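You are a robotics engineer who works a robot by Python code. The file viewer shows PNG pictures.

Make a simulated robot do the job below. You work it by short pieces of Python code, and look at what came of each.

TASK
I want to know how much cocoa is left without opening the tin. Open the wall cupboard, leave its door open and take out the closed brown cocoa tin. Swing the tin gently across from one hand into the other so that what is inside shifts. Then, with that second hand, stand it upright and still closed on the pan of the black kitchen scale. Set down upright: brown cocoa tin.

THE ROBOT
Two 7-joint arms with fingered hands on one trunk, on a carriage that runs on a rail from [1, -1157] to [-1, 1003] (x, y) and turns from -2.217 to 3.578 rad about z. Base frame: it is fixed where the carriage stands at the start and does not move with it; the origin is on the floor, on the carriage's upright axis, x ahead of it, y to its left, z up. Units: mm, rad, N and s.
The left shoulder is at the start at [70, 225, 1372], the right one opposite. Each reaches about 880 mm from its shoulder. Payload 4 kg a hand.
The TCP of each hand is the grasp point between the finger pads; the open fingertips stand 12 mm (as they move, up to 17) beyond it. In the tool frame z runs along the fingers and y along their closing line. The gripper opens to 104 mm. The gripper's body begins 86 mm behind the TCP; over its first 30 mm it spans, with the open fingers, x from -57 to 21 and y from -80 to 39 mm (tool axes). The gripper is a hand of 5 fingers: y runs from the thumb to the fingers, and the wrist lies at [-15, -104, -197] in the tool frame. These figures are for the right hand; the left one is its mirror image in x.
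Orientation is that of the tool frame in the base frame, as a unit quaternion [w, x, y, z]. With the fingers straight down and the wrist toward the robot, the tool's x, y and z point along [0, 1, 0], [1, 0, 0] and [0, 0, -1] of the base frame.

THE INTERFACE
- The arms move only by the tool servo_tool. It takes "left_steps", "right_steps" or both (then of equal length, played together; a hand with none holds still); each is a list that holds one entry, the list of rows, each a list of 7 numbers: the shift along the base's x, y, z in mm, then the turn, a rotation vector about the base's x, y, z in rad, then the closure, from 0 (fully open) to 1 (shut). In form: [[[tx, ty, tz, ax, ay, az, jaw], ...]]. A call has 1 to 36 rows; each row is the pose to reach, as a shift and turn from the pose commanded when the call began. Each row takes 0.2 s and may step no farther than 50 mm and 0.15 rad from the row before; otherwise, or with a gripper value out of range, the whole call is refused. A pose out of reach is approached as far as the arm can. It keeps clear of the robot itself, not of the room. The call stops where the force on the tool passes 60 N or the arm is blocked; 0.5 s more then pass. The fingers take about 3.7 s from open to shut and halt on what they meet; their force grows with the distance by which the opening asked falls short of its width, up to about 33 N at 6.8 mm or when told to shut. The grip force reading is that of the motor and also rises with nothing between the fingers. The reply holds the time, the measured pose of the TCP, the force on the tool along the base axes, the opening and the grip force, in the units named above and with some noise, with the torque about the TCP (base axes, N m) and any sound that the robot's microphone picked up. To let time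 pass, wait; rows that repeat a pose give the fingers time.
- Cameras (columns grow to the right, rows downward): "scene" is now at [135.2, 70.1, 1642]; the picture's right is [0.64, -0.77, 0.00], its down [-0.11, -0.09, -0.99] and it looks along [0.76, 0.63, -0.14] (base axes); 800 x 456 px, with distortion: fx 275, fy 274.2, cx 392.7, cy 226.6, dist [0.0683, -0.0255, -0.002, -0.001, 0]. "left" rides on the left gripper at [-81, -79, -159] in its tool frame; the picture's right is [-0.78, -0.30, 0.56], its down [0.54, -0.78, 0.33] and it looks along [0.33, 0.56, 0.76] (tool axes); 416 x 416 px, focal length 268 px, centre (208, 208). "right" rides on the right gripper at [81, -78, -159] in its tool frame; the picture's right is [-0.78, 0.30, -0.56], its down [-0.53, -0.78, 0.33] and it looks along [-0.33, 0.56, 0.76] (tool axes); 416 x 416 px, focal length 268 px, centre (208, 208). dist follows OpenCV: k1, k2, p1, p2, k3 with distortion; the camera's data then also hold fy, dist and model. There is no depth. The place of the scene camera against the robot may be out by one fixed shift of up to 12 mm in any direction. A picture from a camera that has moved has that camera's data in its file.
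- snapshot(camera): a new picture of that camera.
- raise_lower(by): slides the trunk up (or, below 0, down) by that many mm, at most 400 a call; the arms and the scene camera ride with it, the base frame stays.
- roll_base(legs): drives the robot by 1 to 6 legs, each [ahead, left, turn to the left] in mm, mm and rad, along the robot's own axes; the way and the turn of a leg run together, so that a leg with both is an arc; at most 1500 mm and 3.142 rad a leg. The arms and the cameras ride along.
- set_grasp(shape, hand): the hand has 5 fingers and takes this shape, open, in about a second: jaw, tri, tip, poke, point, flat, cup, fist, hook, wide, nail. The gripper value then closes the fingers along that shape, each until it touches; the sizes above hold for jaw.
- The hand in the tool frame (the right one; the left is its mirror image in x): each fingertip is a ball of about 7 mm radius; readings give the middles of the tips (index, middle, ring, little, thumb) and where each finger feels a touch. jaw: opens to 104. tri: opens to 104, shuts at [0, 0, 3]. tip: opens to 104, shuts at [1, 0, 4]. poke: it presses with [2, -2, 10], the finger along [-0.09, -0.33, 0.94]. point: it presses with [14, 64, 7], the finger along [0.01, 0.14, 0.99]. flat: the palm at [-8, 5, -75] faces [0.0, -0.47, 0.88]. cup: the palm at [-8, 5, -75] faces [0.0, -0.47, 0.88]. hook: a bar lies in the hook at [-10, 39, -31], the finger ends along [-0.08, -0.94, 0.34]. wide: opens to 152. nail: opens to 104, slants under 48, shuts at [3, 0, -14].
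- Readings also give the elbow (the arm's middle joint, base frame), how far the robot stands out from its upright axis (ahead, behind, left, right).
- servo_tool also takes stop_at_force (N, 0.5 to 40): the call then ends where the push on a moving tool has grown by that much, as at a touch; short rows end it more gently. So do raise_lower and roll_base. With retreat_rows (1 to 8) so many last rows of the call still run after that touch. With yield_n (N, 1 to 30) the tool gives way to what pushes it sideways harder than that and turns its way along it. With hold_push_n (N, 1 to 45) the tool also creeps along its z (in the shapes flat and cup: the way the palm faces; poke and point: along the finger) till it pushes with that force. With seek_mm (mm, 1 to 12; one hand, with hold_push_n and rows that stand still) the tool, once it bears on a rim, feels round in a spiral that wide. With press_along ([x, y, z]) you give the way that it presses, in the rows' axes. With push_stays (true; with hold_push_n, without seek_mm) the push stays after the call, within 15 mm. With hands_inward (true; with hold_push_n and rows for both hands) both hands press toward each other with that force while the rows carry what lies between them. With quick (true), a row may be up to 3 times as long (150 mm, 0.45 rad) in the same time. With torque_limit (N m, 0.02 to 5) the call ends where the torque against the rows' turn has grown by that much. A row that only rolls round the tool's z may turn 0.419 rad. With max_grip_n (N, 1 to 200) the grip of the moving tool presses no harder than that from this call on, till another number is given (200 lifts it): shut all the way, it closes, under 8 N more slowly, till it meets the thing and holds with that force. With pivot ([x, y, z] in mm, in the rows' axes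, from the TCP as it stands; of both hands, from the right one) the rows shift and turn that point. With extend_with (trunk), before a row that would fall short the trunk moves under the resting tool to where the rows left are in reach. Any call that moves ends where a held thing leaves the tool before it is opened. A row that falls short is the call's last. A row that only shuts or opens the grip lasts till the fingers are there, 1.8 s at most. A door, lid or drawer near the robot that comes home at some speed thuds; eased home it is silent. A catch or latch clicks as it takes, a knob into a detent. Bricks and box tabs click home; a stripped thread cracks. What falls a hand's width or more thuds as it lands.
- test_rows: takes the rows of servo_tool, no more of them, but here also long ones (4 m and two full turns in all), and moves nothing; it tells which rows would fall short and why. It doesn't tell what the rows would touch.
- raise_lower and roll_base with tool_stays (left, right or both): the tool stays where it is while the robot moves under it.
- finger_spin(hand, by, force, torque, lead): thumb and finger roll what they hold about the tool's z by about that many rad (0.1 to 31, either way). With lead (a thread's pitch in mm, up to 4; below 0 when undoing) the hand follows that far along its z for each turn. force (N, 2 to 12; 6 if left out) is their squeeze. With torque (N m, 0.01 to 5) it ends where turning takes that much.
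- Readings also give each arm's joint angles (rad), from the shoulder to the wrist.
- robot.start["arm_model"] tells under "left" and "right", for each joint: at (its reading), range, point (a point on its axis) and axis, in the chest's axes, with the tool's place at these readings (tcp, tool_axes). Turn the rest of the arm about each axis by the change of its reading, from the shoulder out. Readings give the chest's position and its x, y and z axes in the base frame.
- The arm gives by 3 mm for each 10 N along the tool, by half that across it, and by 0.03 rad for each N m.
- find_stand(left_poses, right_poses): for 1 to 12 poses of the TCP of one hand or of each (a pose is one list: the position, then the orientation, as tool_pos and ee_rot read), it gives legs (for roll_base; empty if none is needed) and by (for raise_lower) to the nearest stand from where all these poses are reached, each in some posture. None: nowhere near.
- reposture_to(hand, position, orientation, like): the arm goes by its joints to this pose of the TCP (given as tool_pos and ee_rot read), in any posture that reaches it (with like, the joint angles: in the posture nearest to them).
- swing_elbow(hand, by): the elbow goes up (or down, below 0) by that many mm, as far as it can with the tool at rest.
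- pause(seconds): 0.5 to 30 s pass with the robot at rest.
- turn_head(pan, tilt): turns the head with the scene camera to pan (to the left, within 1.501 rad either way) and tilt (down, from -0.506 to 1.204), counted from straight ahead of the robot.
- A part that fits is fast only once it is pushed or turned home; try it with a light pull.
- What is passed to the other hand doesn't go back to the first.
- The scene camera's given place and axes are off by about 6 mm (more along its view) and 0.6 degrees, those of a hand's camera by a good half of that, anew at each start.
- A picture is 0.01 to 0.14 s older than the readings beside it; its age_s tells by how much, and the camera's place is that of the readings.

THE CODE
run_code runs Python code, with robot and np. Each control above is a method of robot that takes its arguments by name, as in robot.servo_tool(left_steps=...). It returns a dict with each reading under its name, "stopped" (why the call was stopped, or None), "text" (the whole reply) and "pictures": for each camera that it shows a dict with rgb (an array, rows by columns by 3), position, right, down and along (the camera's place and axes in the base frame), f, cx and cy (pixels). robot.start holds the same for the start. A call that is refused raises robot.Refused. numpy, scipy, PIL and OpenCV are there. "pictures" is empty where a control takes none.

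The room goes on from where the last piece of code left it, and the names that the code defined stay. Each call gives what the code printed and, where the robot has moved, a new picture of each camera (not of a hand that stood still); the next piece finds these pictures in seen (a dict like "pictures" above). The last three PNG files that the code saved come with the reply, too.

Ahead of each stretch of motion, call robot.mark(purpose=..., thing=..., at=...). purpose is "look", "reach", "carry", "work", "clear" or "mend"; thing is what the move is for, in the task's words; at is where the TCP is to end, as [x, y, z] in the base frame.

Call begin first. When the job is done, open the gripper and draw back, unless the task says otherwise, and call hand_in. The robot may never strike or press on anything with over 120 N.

Request:
begin()

```text
The code runs in /workdir/runs/start0.
t: 0.0
left_tool_pos: [353.2, 385.3, 1693.6]
left_ee_rot: [0.001, 0.706, 0.708, 0.0]
left_force: [0.0, -0.3, -0.1]
left_wrist_torque: [0.0, -0.02, -0.02]
left_gripper_width: 103.3
left_finger_force: 0.1
left_shape: jaw
left_fingertips: [[-6.5, 58.1, 3.8], [10.4, 59.3, 3.7], [27.8, 60.0, 0.3], [42.6, 57.1, -18.8], [0.5, -59.4, 2.5]]
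left_joint angles: [0.108, 2.429, 0.686, 1.14, 2.246, -1.806, 0.169]
left_elbow: [55.5, 439.7, 1640.0]
right_tool_pos: [450.9, 27.4, 1619.5]
right_ee_rot: [0.0, 0.707, 0.707, -0.001]
right_force: [-0.4, 0.0, -0.4]
right_wrist_torque: [-0.01, 0.0, 0.03]
right_gripper_width: 103.5
right_finger_force: 0.1
right_shape: jaw
right_fingertips: [[5.6, 57.4, 2.7], [-10.7, 58.7, 3.5], [-28.0, 59.5, 0.1], [-42.7, 56.3, -19.0], [-0.2, -58.7, 1.3]]
right_joint angles: [2.354, 0.084, -1.162, 1.15, 1.529, -2.011, 1.086]
right_elbow: [307.0, -233.4, 1618.7]
trunk travel left (down, up): [-867.0, 73.0]
robot x, y, heading: [4.0, 2.1, -0.002]
stands out: [527.0, 228.0, 1223.0, 1377.0]
chest position: [0.4, -0.7, 1371.6]
chest axes: [[1.0, 0.0, 0.0], [0.0, 1.0, 0.0], [0.0, 0.0, 1.0]]
head pan, tilt: [0.689, 0.136]
at 0 s; pictures: scene, right, left
```

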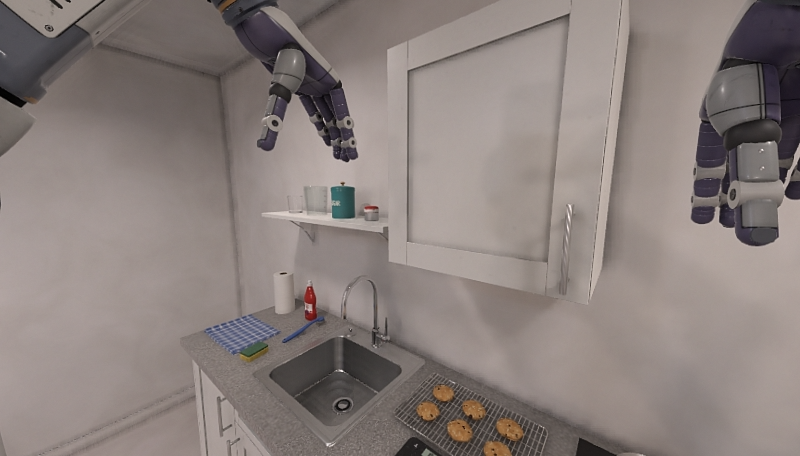

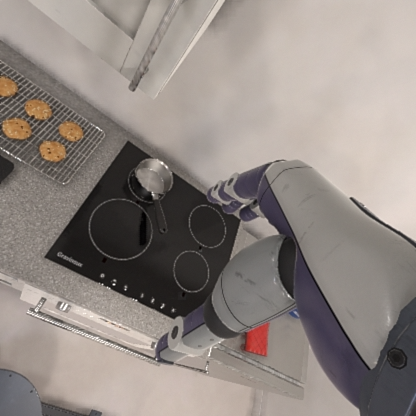

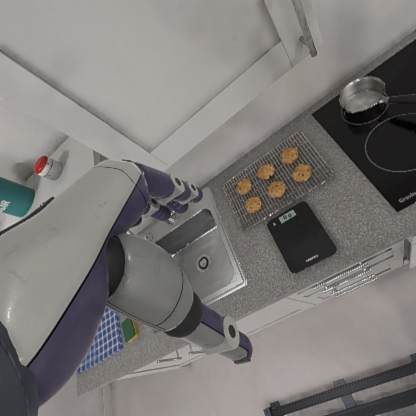

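```python
import cv2, json
from PIL import Image
s=robot.start
print([k for k in s.keys()])
for c,p in s['pictures'].items():
    print(c,{k:(v if k!='rgb' else v.shape) for k,v in p.items()})
print(json.dumps(s['arm_model'],default=lambda o:np.array(o).tolist()))
P0=s['pictures']
for c in P0:
    im=Image.fromarray(P0[c]['rgb']); im.resize((im.width*2,im.height*2),Image.LANCZOS).save(f'{c}0.png')
```

```text
['stopped', 'text', 't', 'left_tool_pos', 'left_ee_rot', 'left_force', 'left_wrist_torque', 'left_gripper_width', 'left_finger_force', 'left_shape', 'left_fingertips', 'left_joint angles', 'left_elbow', 'right_tool_pos', 'right_ee_rot', 'right_force', 'right_wrist_torque', 'right_gripper_width', 'right_finger_force', 'right_shape', 'right_fingertips', 'right_joint angles', 'right_elbow', 'trunk travel left (down, up)', 'robot x, y, heading', 'stands out', 'chest position', 'chest axes', 'head pan, tilt', 'pictures', 'arm_model']
scene {'position': array([ 135.2,   70.1, 1642. ]), 'right': array([ 0.6354, -0.7722,  0.    ]), 'down': array([-0.1054, -0.0867, -0.9906]), 'along': array([ 0.7649,  0.6295, -0.1365]), 'f': 275.0, 'cx': 392.7, 'cy': 226.6, 'fy': 274.2, 'dist': array([ 0.0683, -0.0255, -0.002 , -0.001 ,  0.    ]), 'model': 'radial', 'age_s': 0.031, 'rgb': (456, 800, 3)}
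right {'position': array([ 371.4,  107.1, 1780.3]), 'right': array([ 0.2961, -0.7764,  0.5564]), 'down': array([-0.7776, -0.5342, -0.3314]), 'along': array([ 0.5546, -0.3345, -0.762 ]), 'f': 268.5, 'cx': 208.0, 'cy': 208.0, 'age_s': 0.022, 'rgb': (416, 416, 3)}
left {'position': array([ 273.7,  305.7, 1854.3]), 'right': array([-0.295 , -0.7772, -0.5557]), 'down': array([-0.7777,  0.5333, -0.3329]), 'along': array([ 0.5551,  0.334 , -0.7618]), 'f': 268.5, 'cx': 208.0, 'cy': 208.0, 'age_s': 0.037, 'rgb': (416, 416, 3)}
{"left": {"at": [0.10838, 2.4295, 0.68557, 1.13918, 2.24606, -1.80711, 0.1686], "range": [[-1.15192, 2.96706], [-0.40143, 2.56563], [-2.56563, 2.56563], [0.03491, 2.51327], [-2.86234, 2.86234], [-2.00713, 2.00713], [-3.00197, 3.00197]], "point": [[70.0, 155.0, 0.0], [70.0, 225.0, 0.0], [61.6, 291.7, 76.8], [56.6, 437.6, 265.8], [113.0, 436.9, 353.6], [248.7, 401.7, 519.9], [281.9, 401.6, 476.0]], "axis": [[0.0, -1.0, 0.0], [0.9941, 0.0, 0.1082], [0.0819, -0.6535, -0.7525], [0.6841, 0.5859, -0.4343], [-0.624, 0.162, -0.7644], [-0.133, -0.986, -0.1003], [-0.6024, 0.0001, 0.7982]], "slides": [false, false, false, false, false, false, false], "tcp": [353.4, 386.6, 322.8], "tool_axes": [[-0.0009, 1.0, -0.0007], [1.0, 0.0009, 0.0008], [0.0008, -0.0007, -1.0]]}, "right": {"at": [2.35515, 0.0843, -1.16274, 1.15, 1.52873, -2.0101, 1.08577], "range": [[-1.15192, 2.96706], [-0.40143, 2.56563], [-2.56563, 2.56563], [0.03491, 2.51327], [-2.86234, 2.86234], [-2.00713, 2.00713], [-3.00197, 3.00197]], "point": [[70.0, -155.0, 0.0], [70.0, -225.0, 0.0], [141.9, -233.6, 71.8], [305.2, -235.3, 246.0], [328.4, -162.4, 316.9], [346.2, 11.8, 446.1], [379.3, 11.8, 402.2]], "axis": [[0.0, -1.0, 0.0], [0.7064, 0.0, -0.7078], [0.7053, -0.0841, 0.7039], [-0.672, -0.3954, 0.6261], [0.0821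, 0.8005, 0.5937], [0.707, -0.4666, 0.5314], [0.6008, 0.0, -0.7994]], "slides": [false, false, false, false, false, false, false], "tcp": [450.4, 26.9, 248.8], "tool_axes": [[0.0003, 1.0, 0.0003], [1.0, -0.0003, -0.0013], [-0.0013, 0.0003, -1.0]]}}
at 0 s; pictures: scene0.png, right0.png, left0.png
```

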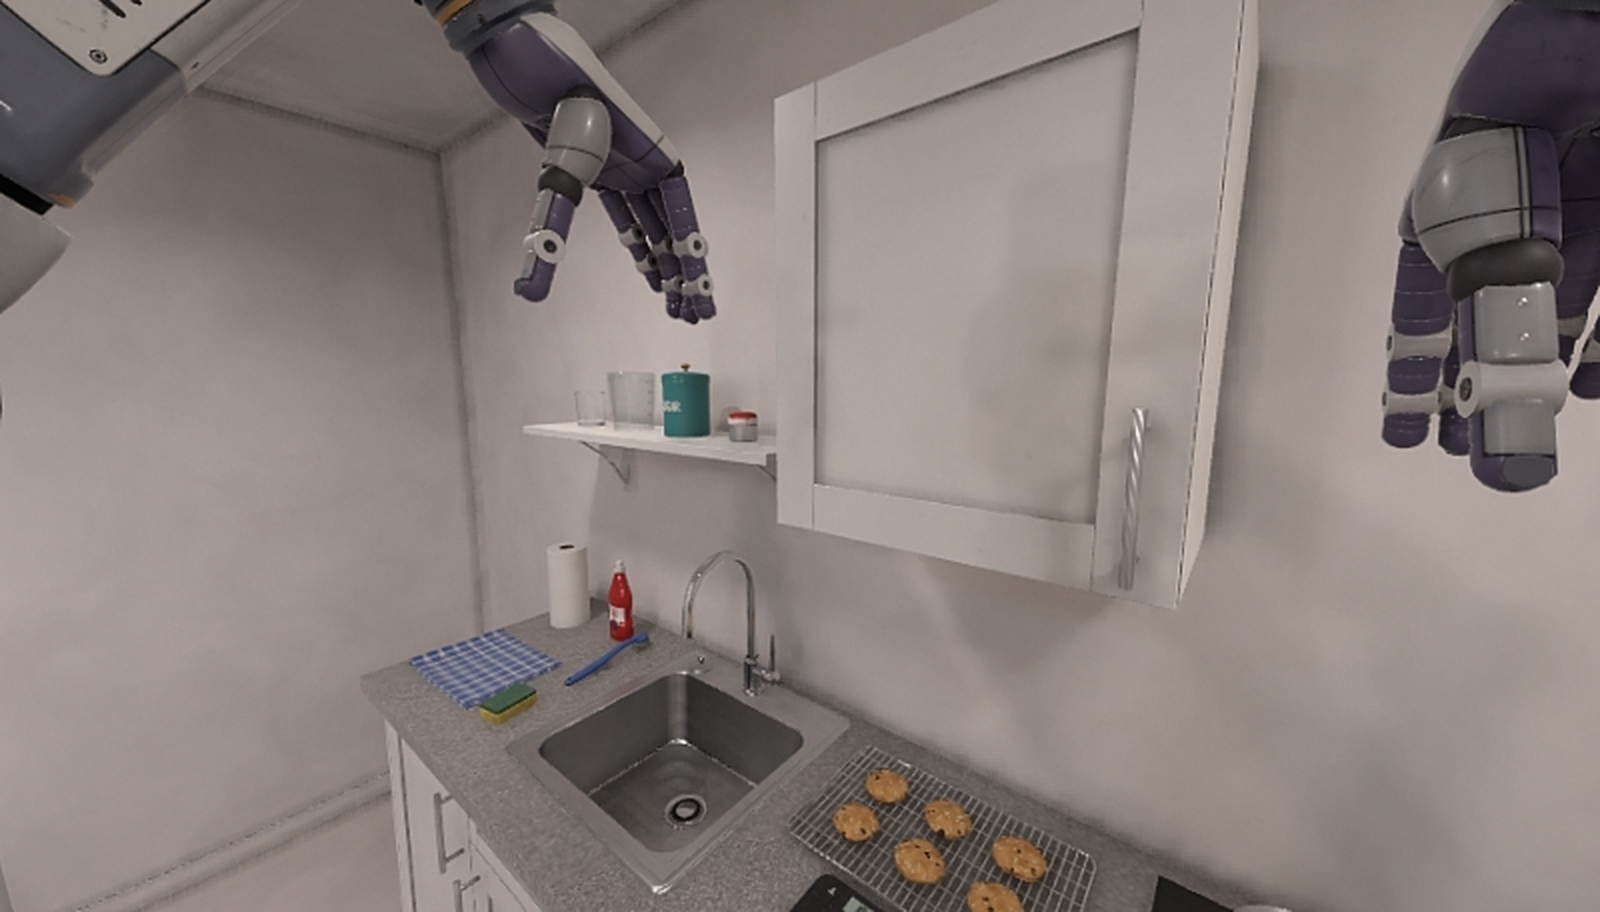

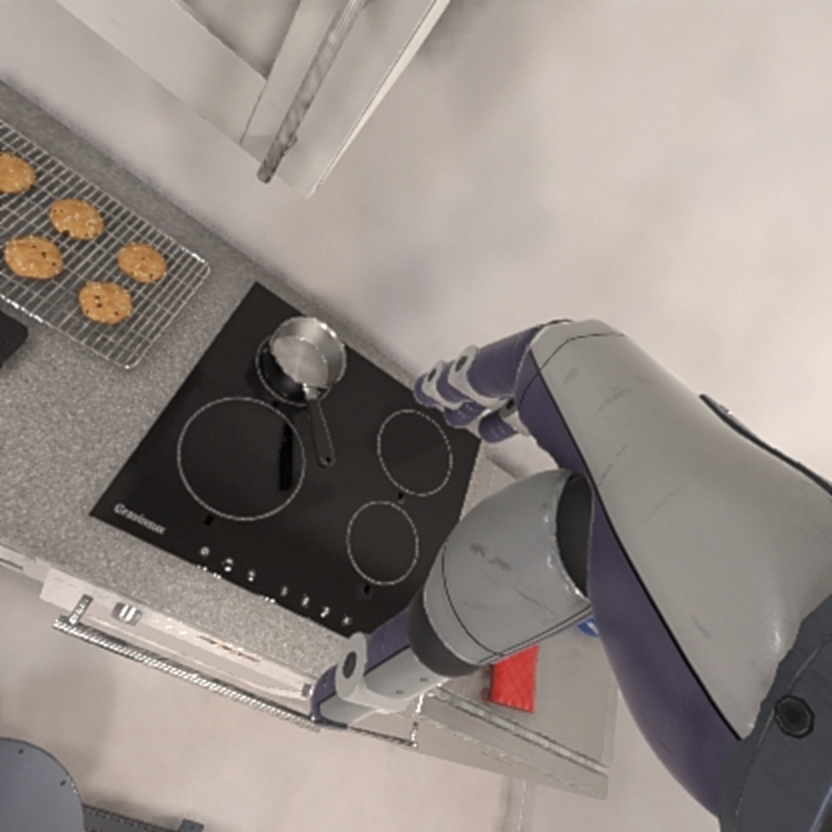

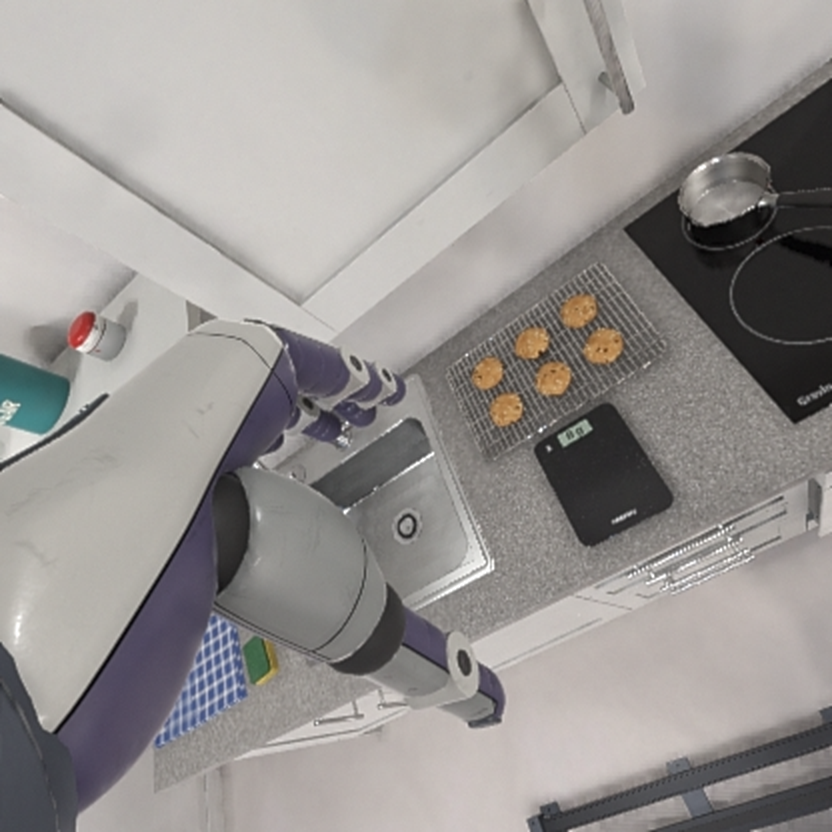

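```python
from scipy.spatial.transform import Rotation as Rot, Slerp
from PIL import ImageDraw
np.set_printoptions(precision=3,suppress=True,linewidth=160)
def ray(p,u,v):
    if 'dist' in p:
        K=np.array([[p['f'],0,p['cx']],[0,p['fy'],p['cy']],[0,0,1]])
        x,y=cv2.undistortPointsIter(np.array([[[u,v]]],float),K,np.array(p['dist']),None,None,(3,100,1e-9))[0,0]
    else:
        x,y=(u-p['cx'])/p['f'],(v-p['cy'])/p['f']
    d=x*np.array(p['right'])+y*np.array(p['down'])+np.array(p['along'])
    return np.array(p['position'],float),d/np.linalg.norm(d)
def proj(p,X):
    X=np.atleast_2d(X)-p['position']
    x=X@p['right'];y=X@p['down'];z=X@p['along']
    x=x/z;y=y/z
    if 'dist' in p:
        k1,k2,p1,p2,k3=p['dist'];r2=x*x+y*y;s=1+k1*r2+k2*r2*r2+k3*r2**3
        x,y=x*s+2*p1*x*y+p2*(r2+2*x*x),y*s+p1*(r2+2*y*y)+2*p2*x*y
    return np.stack([p['cx']+p['f']*x,p['cy']+p.get('fy',p['f'])*y],-1)
def tri(obs):
    A=np.zeros((3,3));b=np.zeros(3);rs=[ray(*o) for o in obs]
    for o,d in rs:
        M=np.eye(3)-np.outer(d,d);A+=M;b+=M@o
    X=np.linalg.solve(A,b)
    return X,[round(float(np.linalg.norm(np.cross(X-o,d))),1) for o,d in rs]
def onp(p,u,v,ax,val):
    o,d=ray(p,u,v);return o+d*(val-o[ax])/d[ax]
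def crop(p,x0,y0,x1,y1,name,k=6,pts=None,gamma=1.0,grid=10):
    a=p['rgb']
    if gamma!=1.0: a=(255*(a/255.)**gamma).astype(np.uint8)
    im=Image.fromarray(a).crop((x0,y0,x1,y1)).resize(((x1-x0)*k,(y1-y0)*k),Image.BICUBIC)
    d=ImageDraw.Draw(im)
    for x in range((x0+grid-1)//grid*grid,x1,grid):
        d.line([((x-x0)*k,0),((x-x0)*k,8)],fill=(255,255,0));d.text(((x-x0)*k+2,8),str(x),fill=(255,0,0))
    for y in range((y0+grid-1)//grid*grid,y1,grid):
        d.line([(0,(y-y0)*k),(8,(y-y0)*k)],fill=(255,255,0));d.text((10,(y-y0)*k-4),str(y),fill=(255,0,0))
    if pts is not None:
        for u,v in pts:
            X,Y=(u-x0)*k,(v-y0)*k;d.ellipse([X-1.5,Y-1.5,X+1.5,Y+1.5],fill=(0,255,0))
    im.save(name)
S,L,R=P0['scene'],P0['left'],P0['right']
print('handle bottom',tri([(S,563,294),(R,132,89.5),(L,314,55)]))
print('door BR',tri([(S,587.5,304),(R,154,99),(L,323,44)]))
print('inner BR',tri([(S,547.5,261.5),(R,133.5,40),(L,282,41)]))
print('stile bottom',tri([(S,545,294.5),(R,120,73),(L,293,66.5)]))
print('inner BL',tri([(S,407,242),(L,150.5,152.5)]))
print('stile BL',tri([(S,406.5,265),(L,167.5,166)]))
print('hob corner',tri([(S,579,438),(R,128,141),(L,312,114)]))
print('hob corner front',tri([(R,44.5,257),(L,398,211)]))
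print('cookie',tri([(S,510,429),(R,71,131),(L,289.5,155)]))
print('cookie',tri([(S,460,430.5),(R,17,129),(L,276.5,189)]))
print('sink corner',tri([(S,329,447),(L,247,285)]))
crop(S,520,180,640,320,'a.png',7)
crop(L,250,180,360,290,'b.png',8)
crop(R,90,0,230,110,'c.png',7)
```

```text
handle bottom (array([ 738.083,  155.513, 1437.176]), [10.5, 6.8, 4.3])
door BR (array([ 776.616,  120.48 , 1413.713]), [11.3, 6.2, 5.3])
inner BR (array([ 771.564,  190.912, 1487.785]), [10.8, 6.1, 4.9])
stile bottom (array([ 774.092,  190.685, 1416.225]), [9.8, 6.4, 4.1])
inner BL (array([ 785.587,  556.474, 1481.512]), [5.5, 5.5])
stile BL (array([ 795.739,  565.814, 1406.399]), [5.9, 5.9])
hob corner (array([1062.204,  131.684,  902.307]), [11.2, 7.7, 3.9])
hob corner front (array([542.91 , 137.406, 927.469]), [0.9, 0.9])
cookie (array([943.143, 293.569, 919.299]), [13.3, 9.2, 4.4])
cookie (array([842.033, 405.262, 918.536]), [12.3, 8.3, 4.6])
sink corner (array([580.62 , 689.453, 880.587]), [8.1, 8.1])
at 0 s; pictures: a.png, b.png, c.png
```

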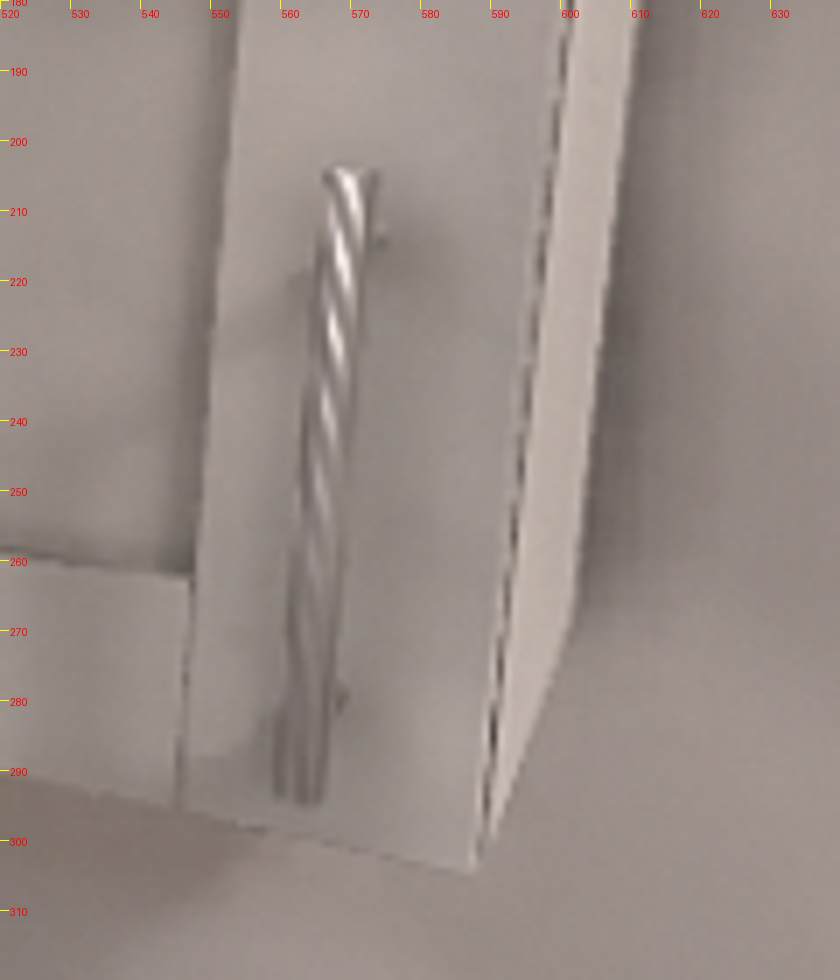

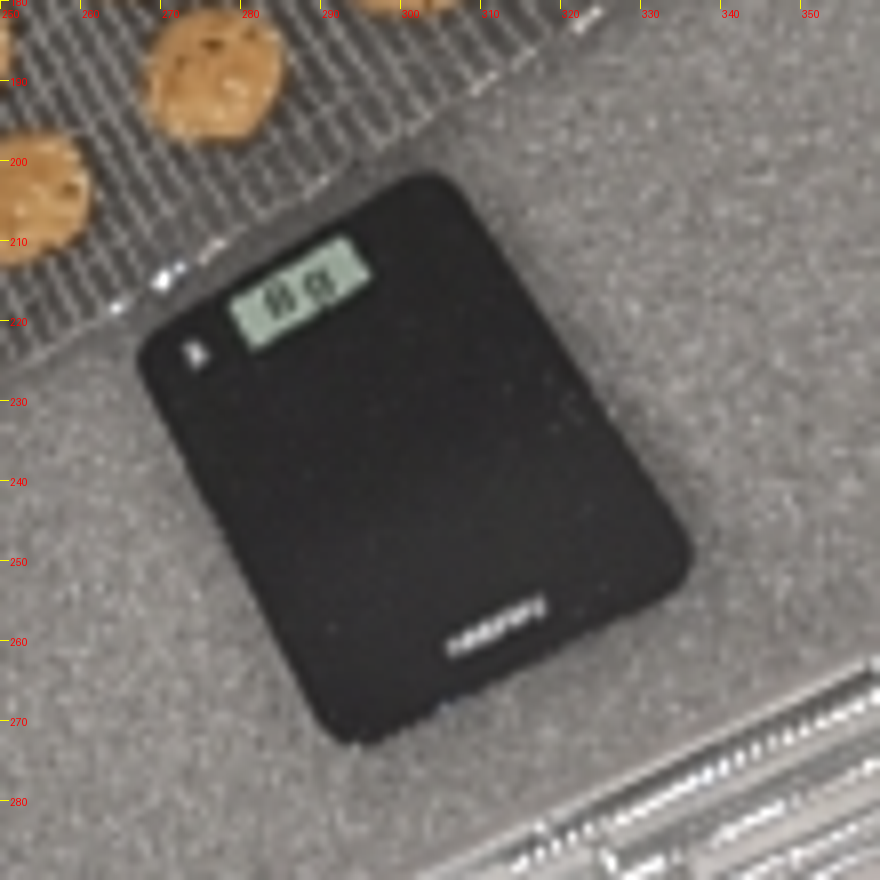

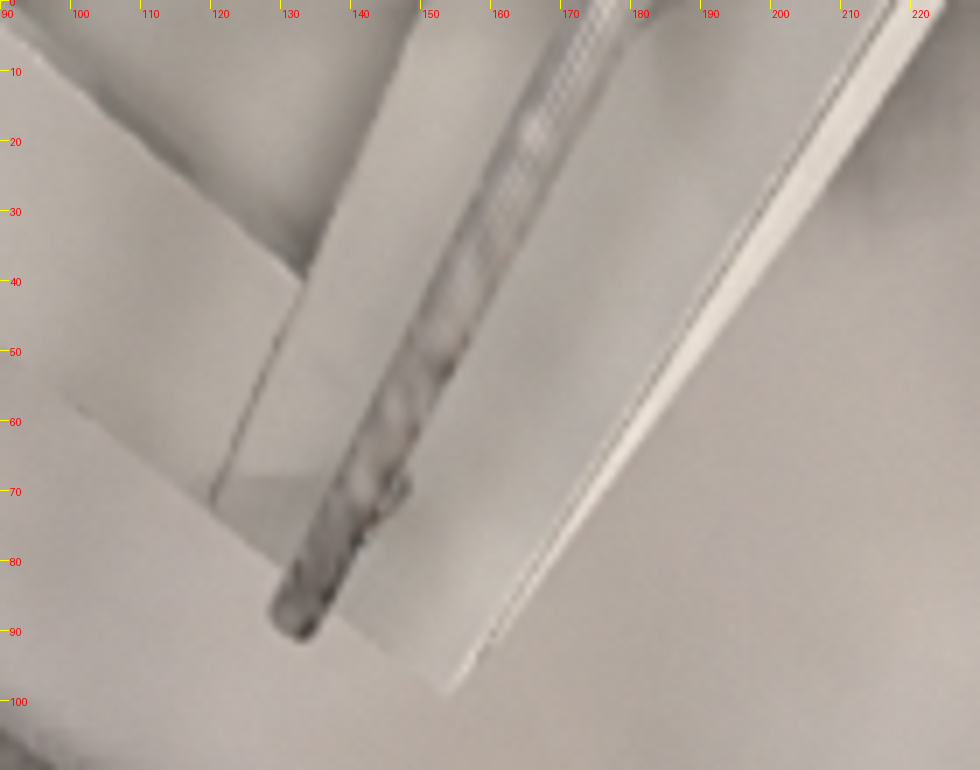

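```python
def Rq(q): return Rot.from_quat([q[1],q[2],q[3],q[0]])
def qR(r):
    x,y,z,w=r.as_quat();return [float(w),float(x),float(y),float(z)]
def tips(st,h):
    return Rq(st[h+'_ee_rot']).apply(np.array(st[h+'_fingertips']))+np.array(st[h+'_tool_pos'])
print(proj(S,tips(s,'left')),proj(S,tips(s,'right')))
crop(S,240,90,380,180,'a.png',8,pts=proj(S,tips(s,'left')),gamma=0.7)
crop(S,680,160,800,260,'b.png',8,pts=proj(S,tips(s,'right')),gamma=0.7)
crop(L,260,0,340,80,'c.png',10)
```

```text
[[348.906 155.035]
 [341.793 155.882]
 [334.498 154.428]
 [326.248 142.048]
 [264.675 143.732]] [[678.966 214.162]
 [704.762 215.897]
 [734.63  213.022]
 [765.974 190.74 ]
 [718.494 226.1  ]]
at 0 s; pictures: a.png, b.png, c.png
```

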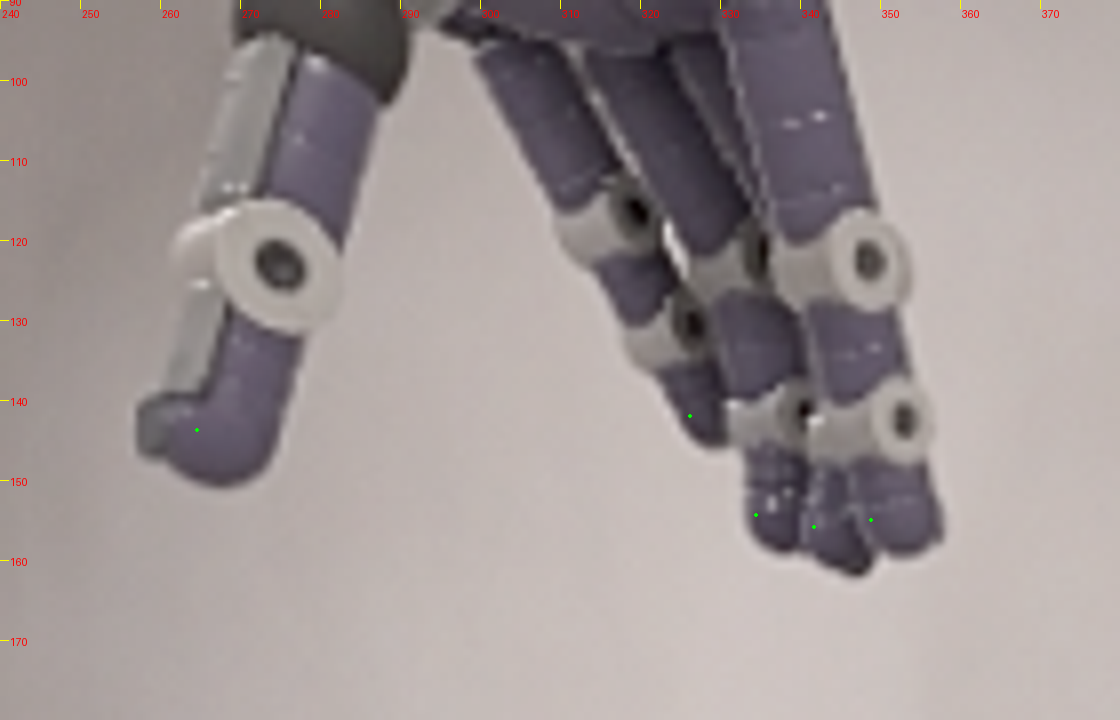

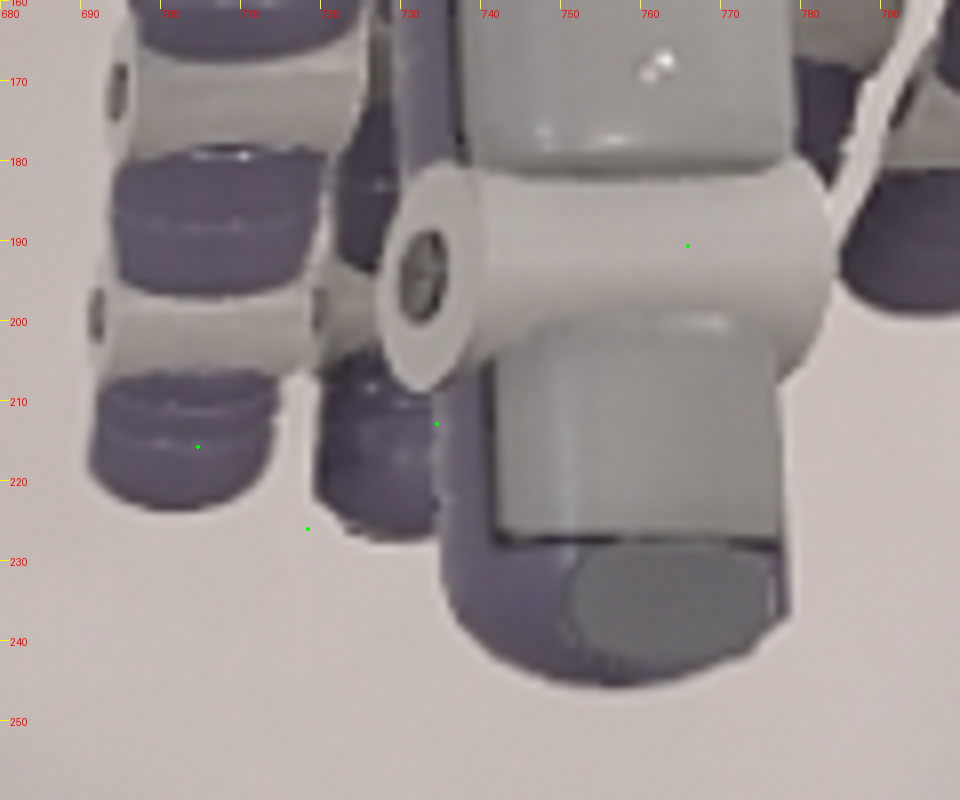

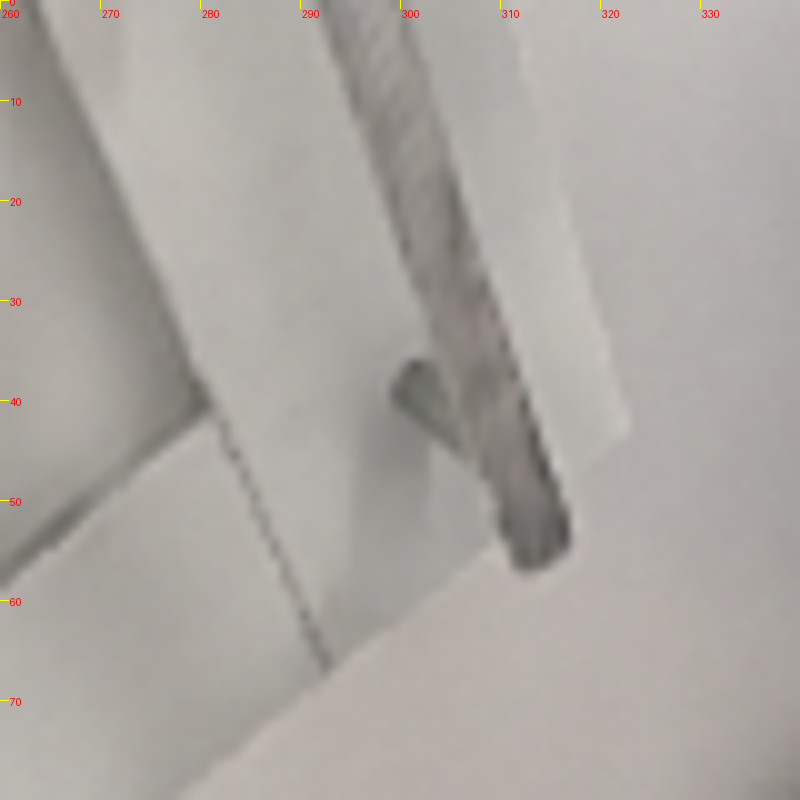

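```python
crop(S,370,200,450,280,'a.png',10)
crop(S,380,360,600,456,'b.png',6)
crop(L,130,130,230,230,'c.png',9,pts=proj(L,tips(s,'left')))
```

```text
at 0 s; pictures: a.png, b.png, c.png
```

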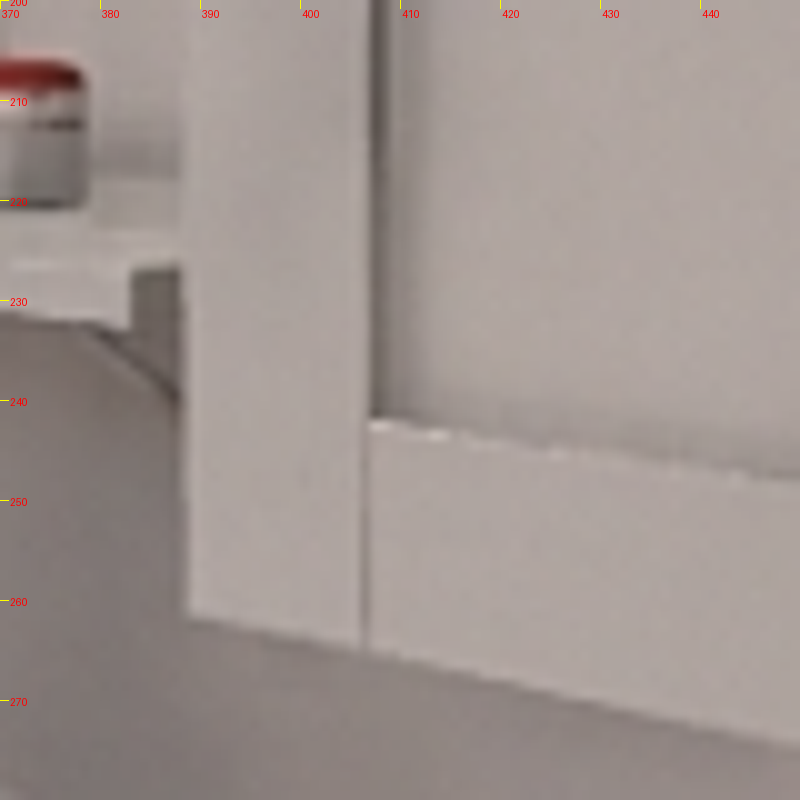

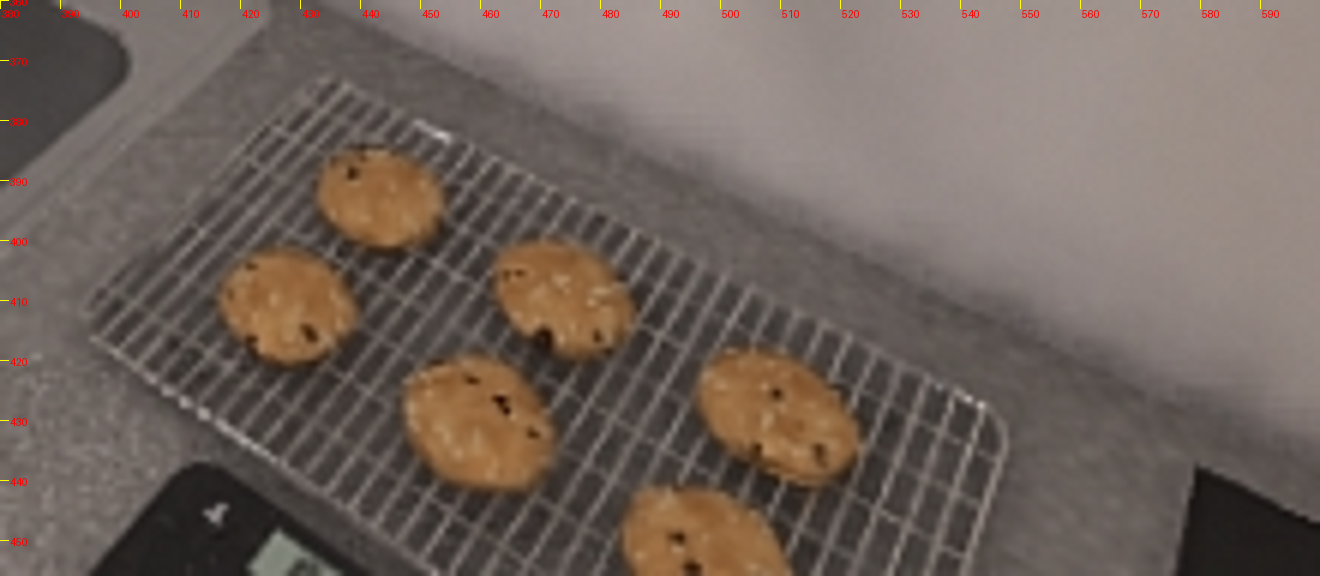

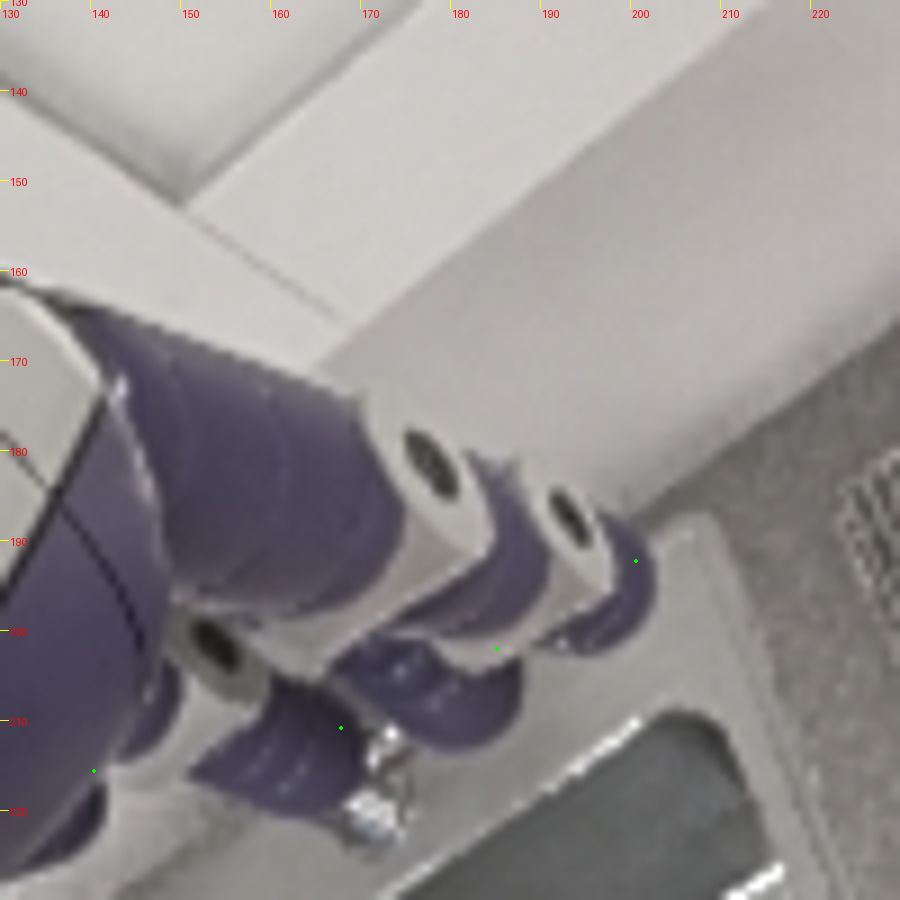

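```python
from scipy.optimize import least_squares
def corr(p,c):
    q=dict(p);M=np.array([p['right'],p['down'],p['along']]).T
    q['position']=np.array(p['position'])+M@c[:3]
    M2=M@Rot.from_rotvec(c[3:6]).as_matrix()
    q['right'],q['down'],q['along']=M2.T
    return q
tl=tips(s,'left');tr=tips(s,'right')
names=['xd','yr','yl','zb','w','hx','hy','hz0','hz1','zt','zc','yaw','pz']
g0=np.array([775,120,630,1415,70,738,155,1437,1640,2080,900,0,1460.])
free={'hob':[('S',579.3,437.5),('R',128,141),('L',312,114)],
 'hobf':[('R',44.5,257),('L',398,211)],
 'c1':[('S',509.7,429.3),('R',71,131),('L',289.5,155)],
 'c2':[('S',459.7,430.3),('R',17,129),('L',276.7,189.3)],
 'c3':[('S',474.2,409.7),('R',38.3,109.5),('L',266,171.3)],
 'c4':[('S',443.5,393),('L',243.6,186.3)],
 'c5':[('S',428,411),('L',253.3,204.7)],
 'sym':[('S',416,445.6),('L',274.5,224.2)],
 'drain':[('S',342.7,404.5),('L',203.6,263.2)]}
f0=np.array([tri([({'S':S,'L':L,'R':R}[c],u,v) for c,u,v in o])[0] for o in free.values()])
def model(x):
    cs={'S':corr(S,x[0:6]),'L':corr(L,x[6:12]),'R':corr(R,x[12:18])}
    g=dict(zip(names,x[18:18+len(names)]));F=x[18+len(names):].reshape(-1,3)
    return cs,g,F
def res(x):
    cs,g,F=model(x);r=[]
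    r+=list(x[0:3]/9)+list(x[3:6]/0.008)+list(x[6:9]/2.5)+list(x[9:12]/0.005)+list(x[12:15]/2.5)+list(x[15:18]/0.005)
    r.append(g['yaw']/0.003)
    def ob(c,X,u,v,sg=0.5): r.extend((proj(cs[c],np.array(X))[0]-[u,v])/sg)
    def D(y,z): return [g['xd']-g['yaw']*(y-150),y,z]
    for i,uv in zip([0,1,2,3,4],[(352.3,154.2),(345.5,155.5),(338,154),(329.3,141.3),(267.5,143.8)]): ob('S',tl[i],*uv,1.5)
    for i,uv in zip([0,1,4],[(702.5,216),(730.5,219),(756.5,233)]): ob('S',tr[i],*uv,2.5)
    for i,uv in zip([0,1,2],[(194.5,194.5),(180,205),(163,213)]): ob('L',tl[i],*uv,2.5)
    X=D(g['yr'],g['zb']);ob('S',X,587.3,304.6);ob('R',X,153.7,99);ob('L',X,323.2,43.2)
    X=D(g['yr']+g['w'],g['zb']);ob('S',X,545.3,295.5);ob('R',X,120,72.7);ob('L',X,292.8,67)
    X=D(g['yr']+g['w'],g['zb']+g['w']);ob('S',X,547.3,262.5);ob('R',X,133.7,40);ob('L',X,281.3,40.7)
    X=D(g['yl']-g['w'],g['zb']+g['w']);ob('S',X,406.8,243);ob('L',X,150,153)
    X=D(g['yl']-g['w'],g['zb']);ob('S',X,406.5,265);ob('L',X,169,166.6)
    X=D(g['yl'],g['zb']);ob('S',X,388.7,261.3)
    X=D(g['yl'],g['zt']);ob('S',X,387.3,49.5,1)
    X=D(g['yl']-g['w'],g['zt']-g['w']);ob('S',X,407.7,70,1)
    X=D(g['yr']+g['w'],g['zt']-g['w']);ob('S',X,571,12.5,1)
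    X=[g['hx'],g['hy'],g['hz0']];ob('S',X,562.7,294.3);ob('R',X,132,88);ob('L',X,313.7,54)
    X=[g['hx'],g['hy'],g['hz1']];ob('S',X,570,204.3)
    X=D(g['hy'],g['pz']);ob('L',X,301.5,38.2);ob('R',X,146.3,69.3)
    for (k,o),X in zip(free.items(),F):
        for c,u,v in o: ob(c,X,u,v,0.6)
    r.append((F[0][2]-g['zc'])/1);r.append((F[1][2]-g['zc'])/1);r.append((F[0][1]-F[1][1])/3)
    r.extend((F[2:7,2]-F[2:7,2].mean())/2)
    return np.array(r)
sol=least_squares(res,np.r_[np.zeros(18),g0,f0.ravel()],x_scale='jac')
cs,g,F=model(sol.x);sd=np.sqrt(np.diag(np.linalg.inv(sol.jac.T@sol.jac)))
print(sol.cost,len(sol.fun),len(sol.x));print(sol.x[:18].reshape(3,6))
for n,e in zip(names,sd[18:]):print(n,round(g[n],3),round(e,2))
print(dict(zip(free,F)))
CC={'scene':sol.x[0:6],'left':sol.x[6:12],'right':sol.x[12:18]}
zs=F[7][2]
for uv in [(265.5,223.5),(304.5,199.5),(338.5,251.5),(292,275),(287.5,216.5),(312,258)]: print(onp(cs['L'],*uv,2,zs))
print('cup back',onp(cs['S'],602,268,2,g['zb']))
print('wall',onp(cs['S'],480,384,2,g['zc']-4),onp(cs['L'],230,166.5,2,g['zc']-4))
print('counter edge',onp(cs['L'],300,290,2,g['zc']-4),onp(cs['S'],181,339,2,g['zc']-4))
print('shelf',onp(cs['S'],383,227,1,650))
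```

```text
13.552993778713665 139 58
[[-6.08  -2.961 11.849  0.    -0.005  0.002]
 [ 3.329 -1.151  2.194  0.003  0.002  0.001]
 [ 0.227 -0.728  0.071 -0.     0.003  0.   ]]
xd 763.82 4.22
yr 124.913 1.13
yl 616.44 3.84
zb 1423.192 2.78
w 68.547 0.65
hx 727.421 4.01
hy 159.236 1.07
hz0 1446.622 2.62
hz1 1613.363 1.62
zt 2015.19 2.83
zc 934.395 12.55
yaw 0.001 0.0
pz 1464.984 2.66
{'hob': array([1034.807,  135.793,  934.394]), 'hobf': array([542.265, 134.87 , 934.397]), 'c1': array([925.285, 292.925, 942.597]), 'c2': array([826.35 , 401.226, 942.992]), 'c3': array([924.985, 401.115, 942.803]), 'c4': array([926.318, 510.202, 942.562]), 'c5': array([826.117, 509.342, 942.831]), 'sym': array([706.127, 471.689, 943.034]), 'drain': array([804.614, 900.77 , 769.214])}
[727.06  500.63  943.034]
[727.958 336.591 943.034]
[514.486 336.844 943.034]
[515.543 500.753 943.034]
[705.331 417.636 943.034]
[534.461 416.71  943.034]
cup back [1083.423  121.85  1423.192]
wall [1065.232  437.574  930.395] [1069.412  528.324  930.395]
counter edge [465.151 502.71  930.395] [ 472.275 1665.623  930.395]
shelf [ 776.212  650.    1525.253]
at 0 s; pictures: none, as the robot has not moved
```

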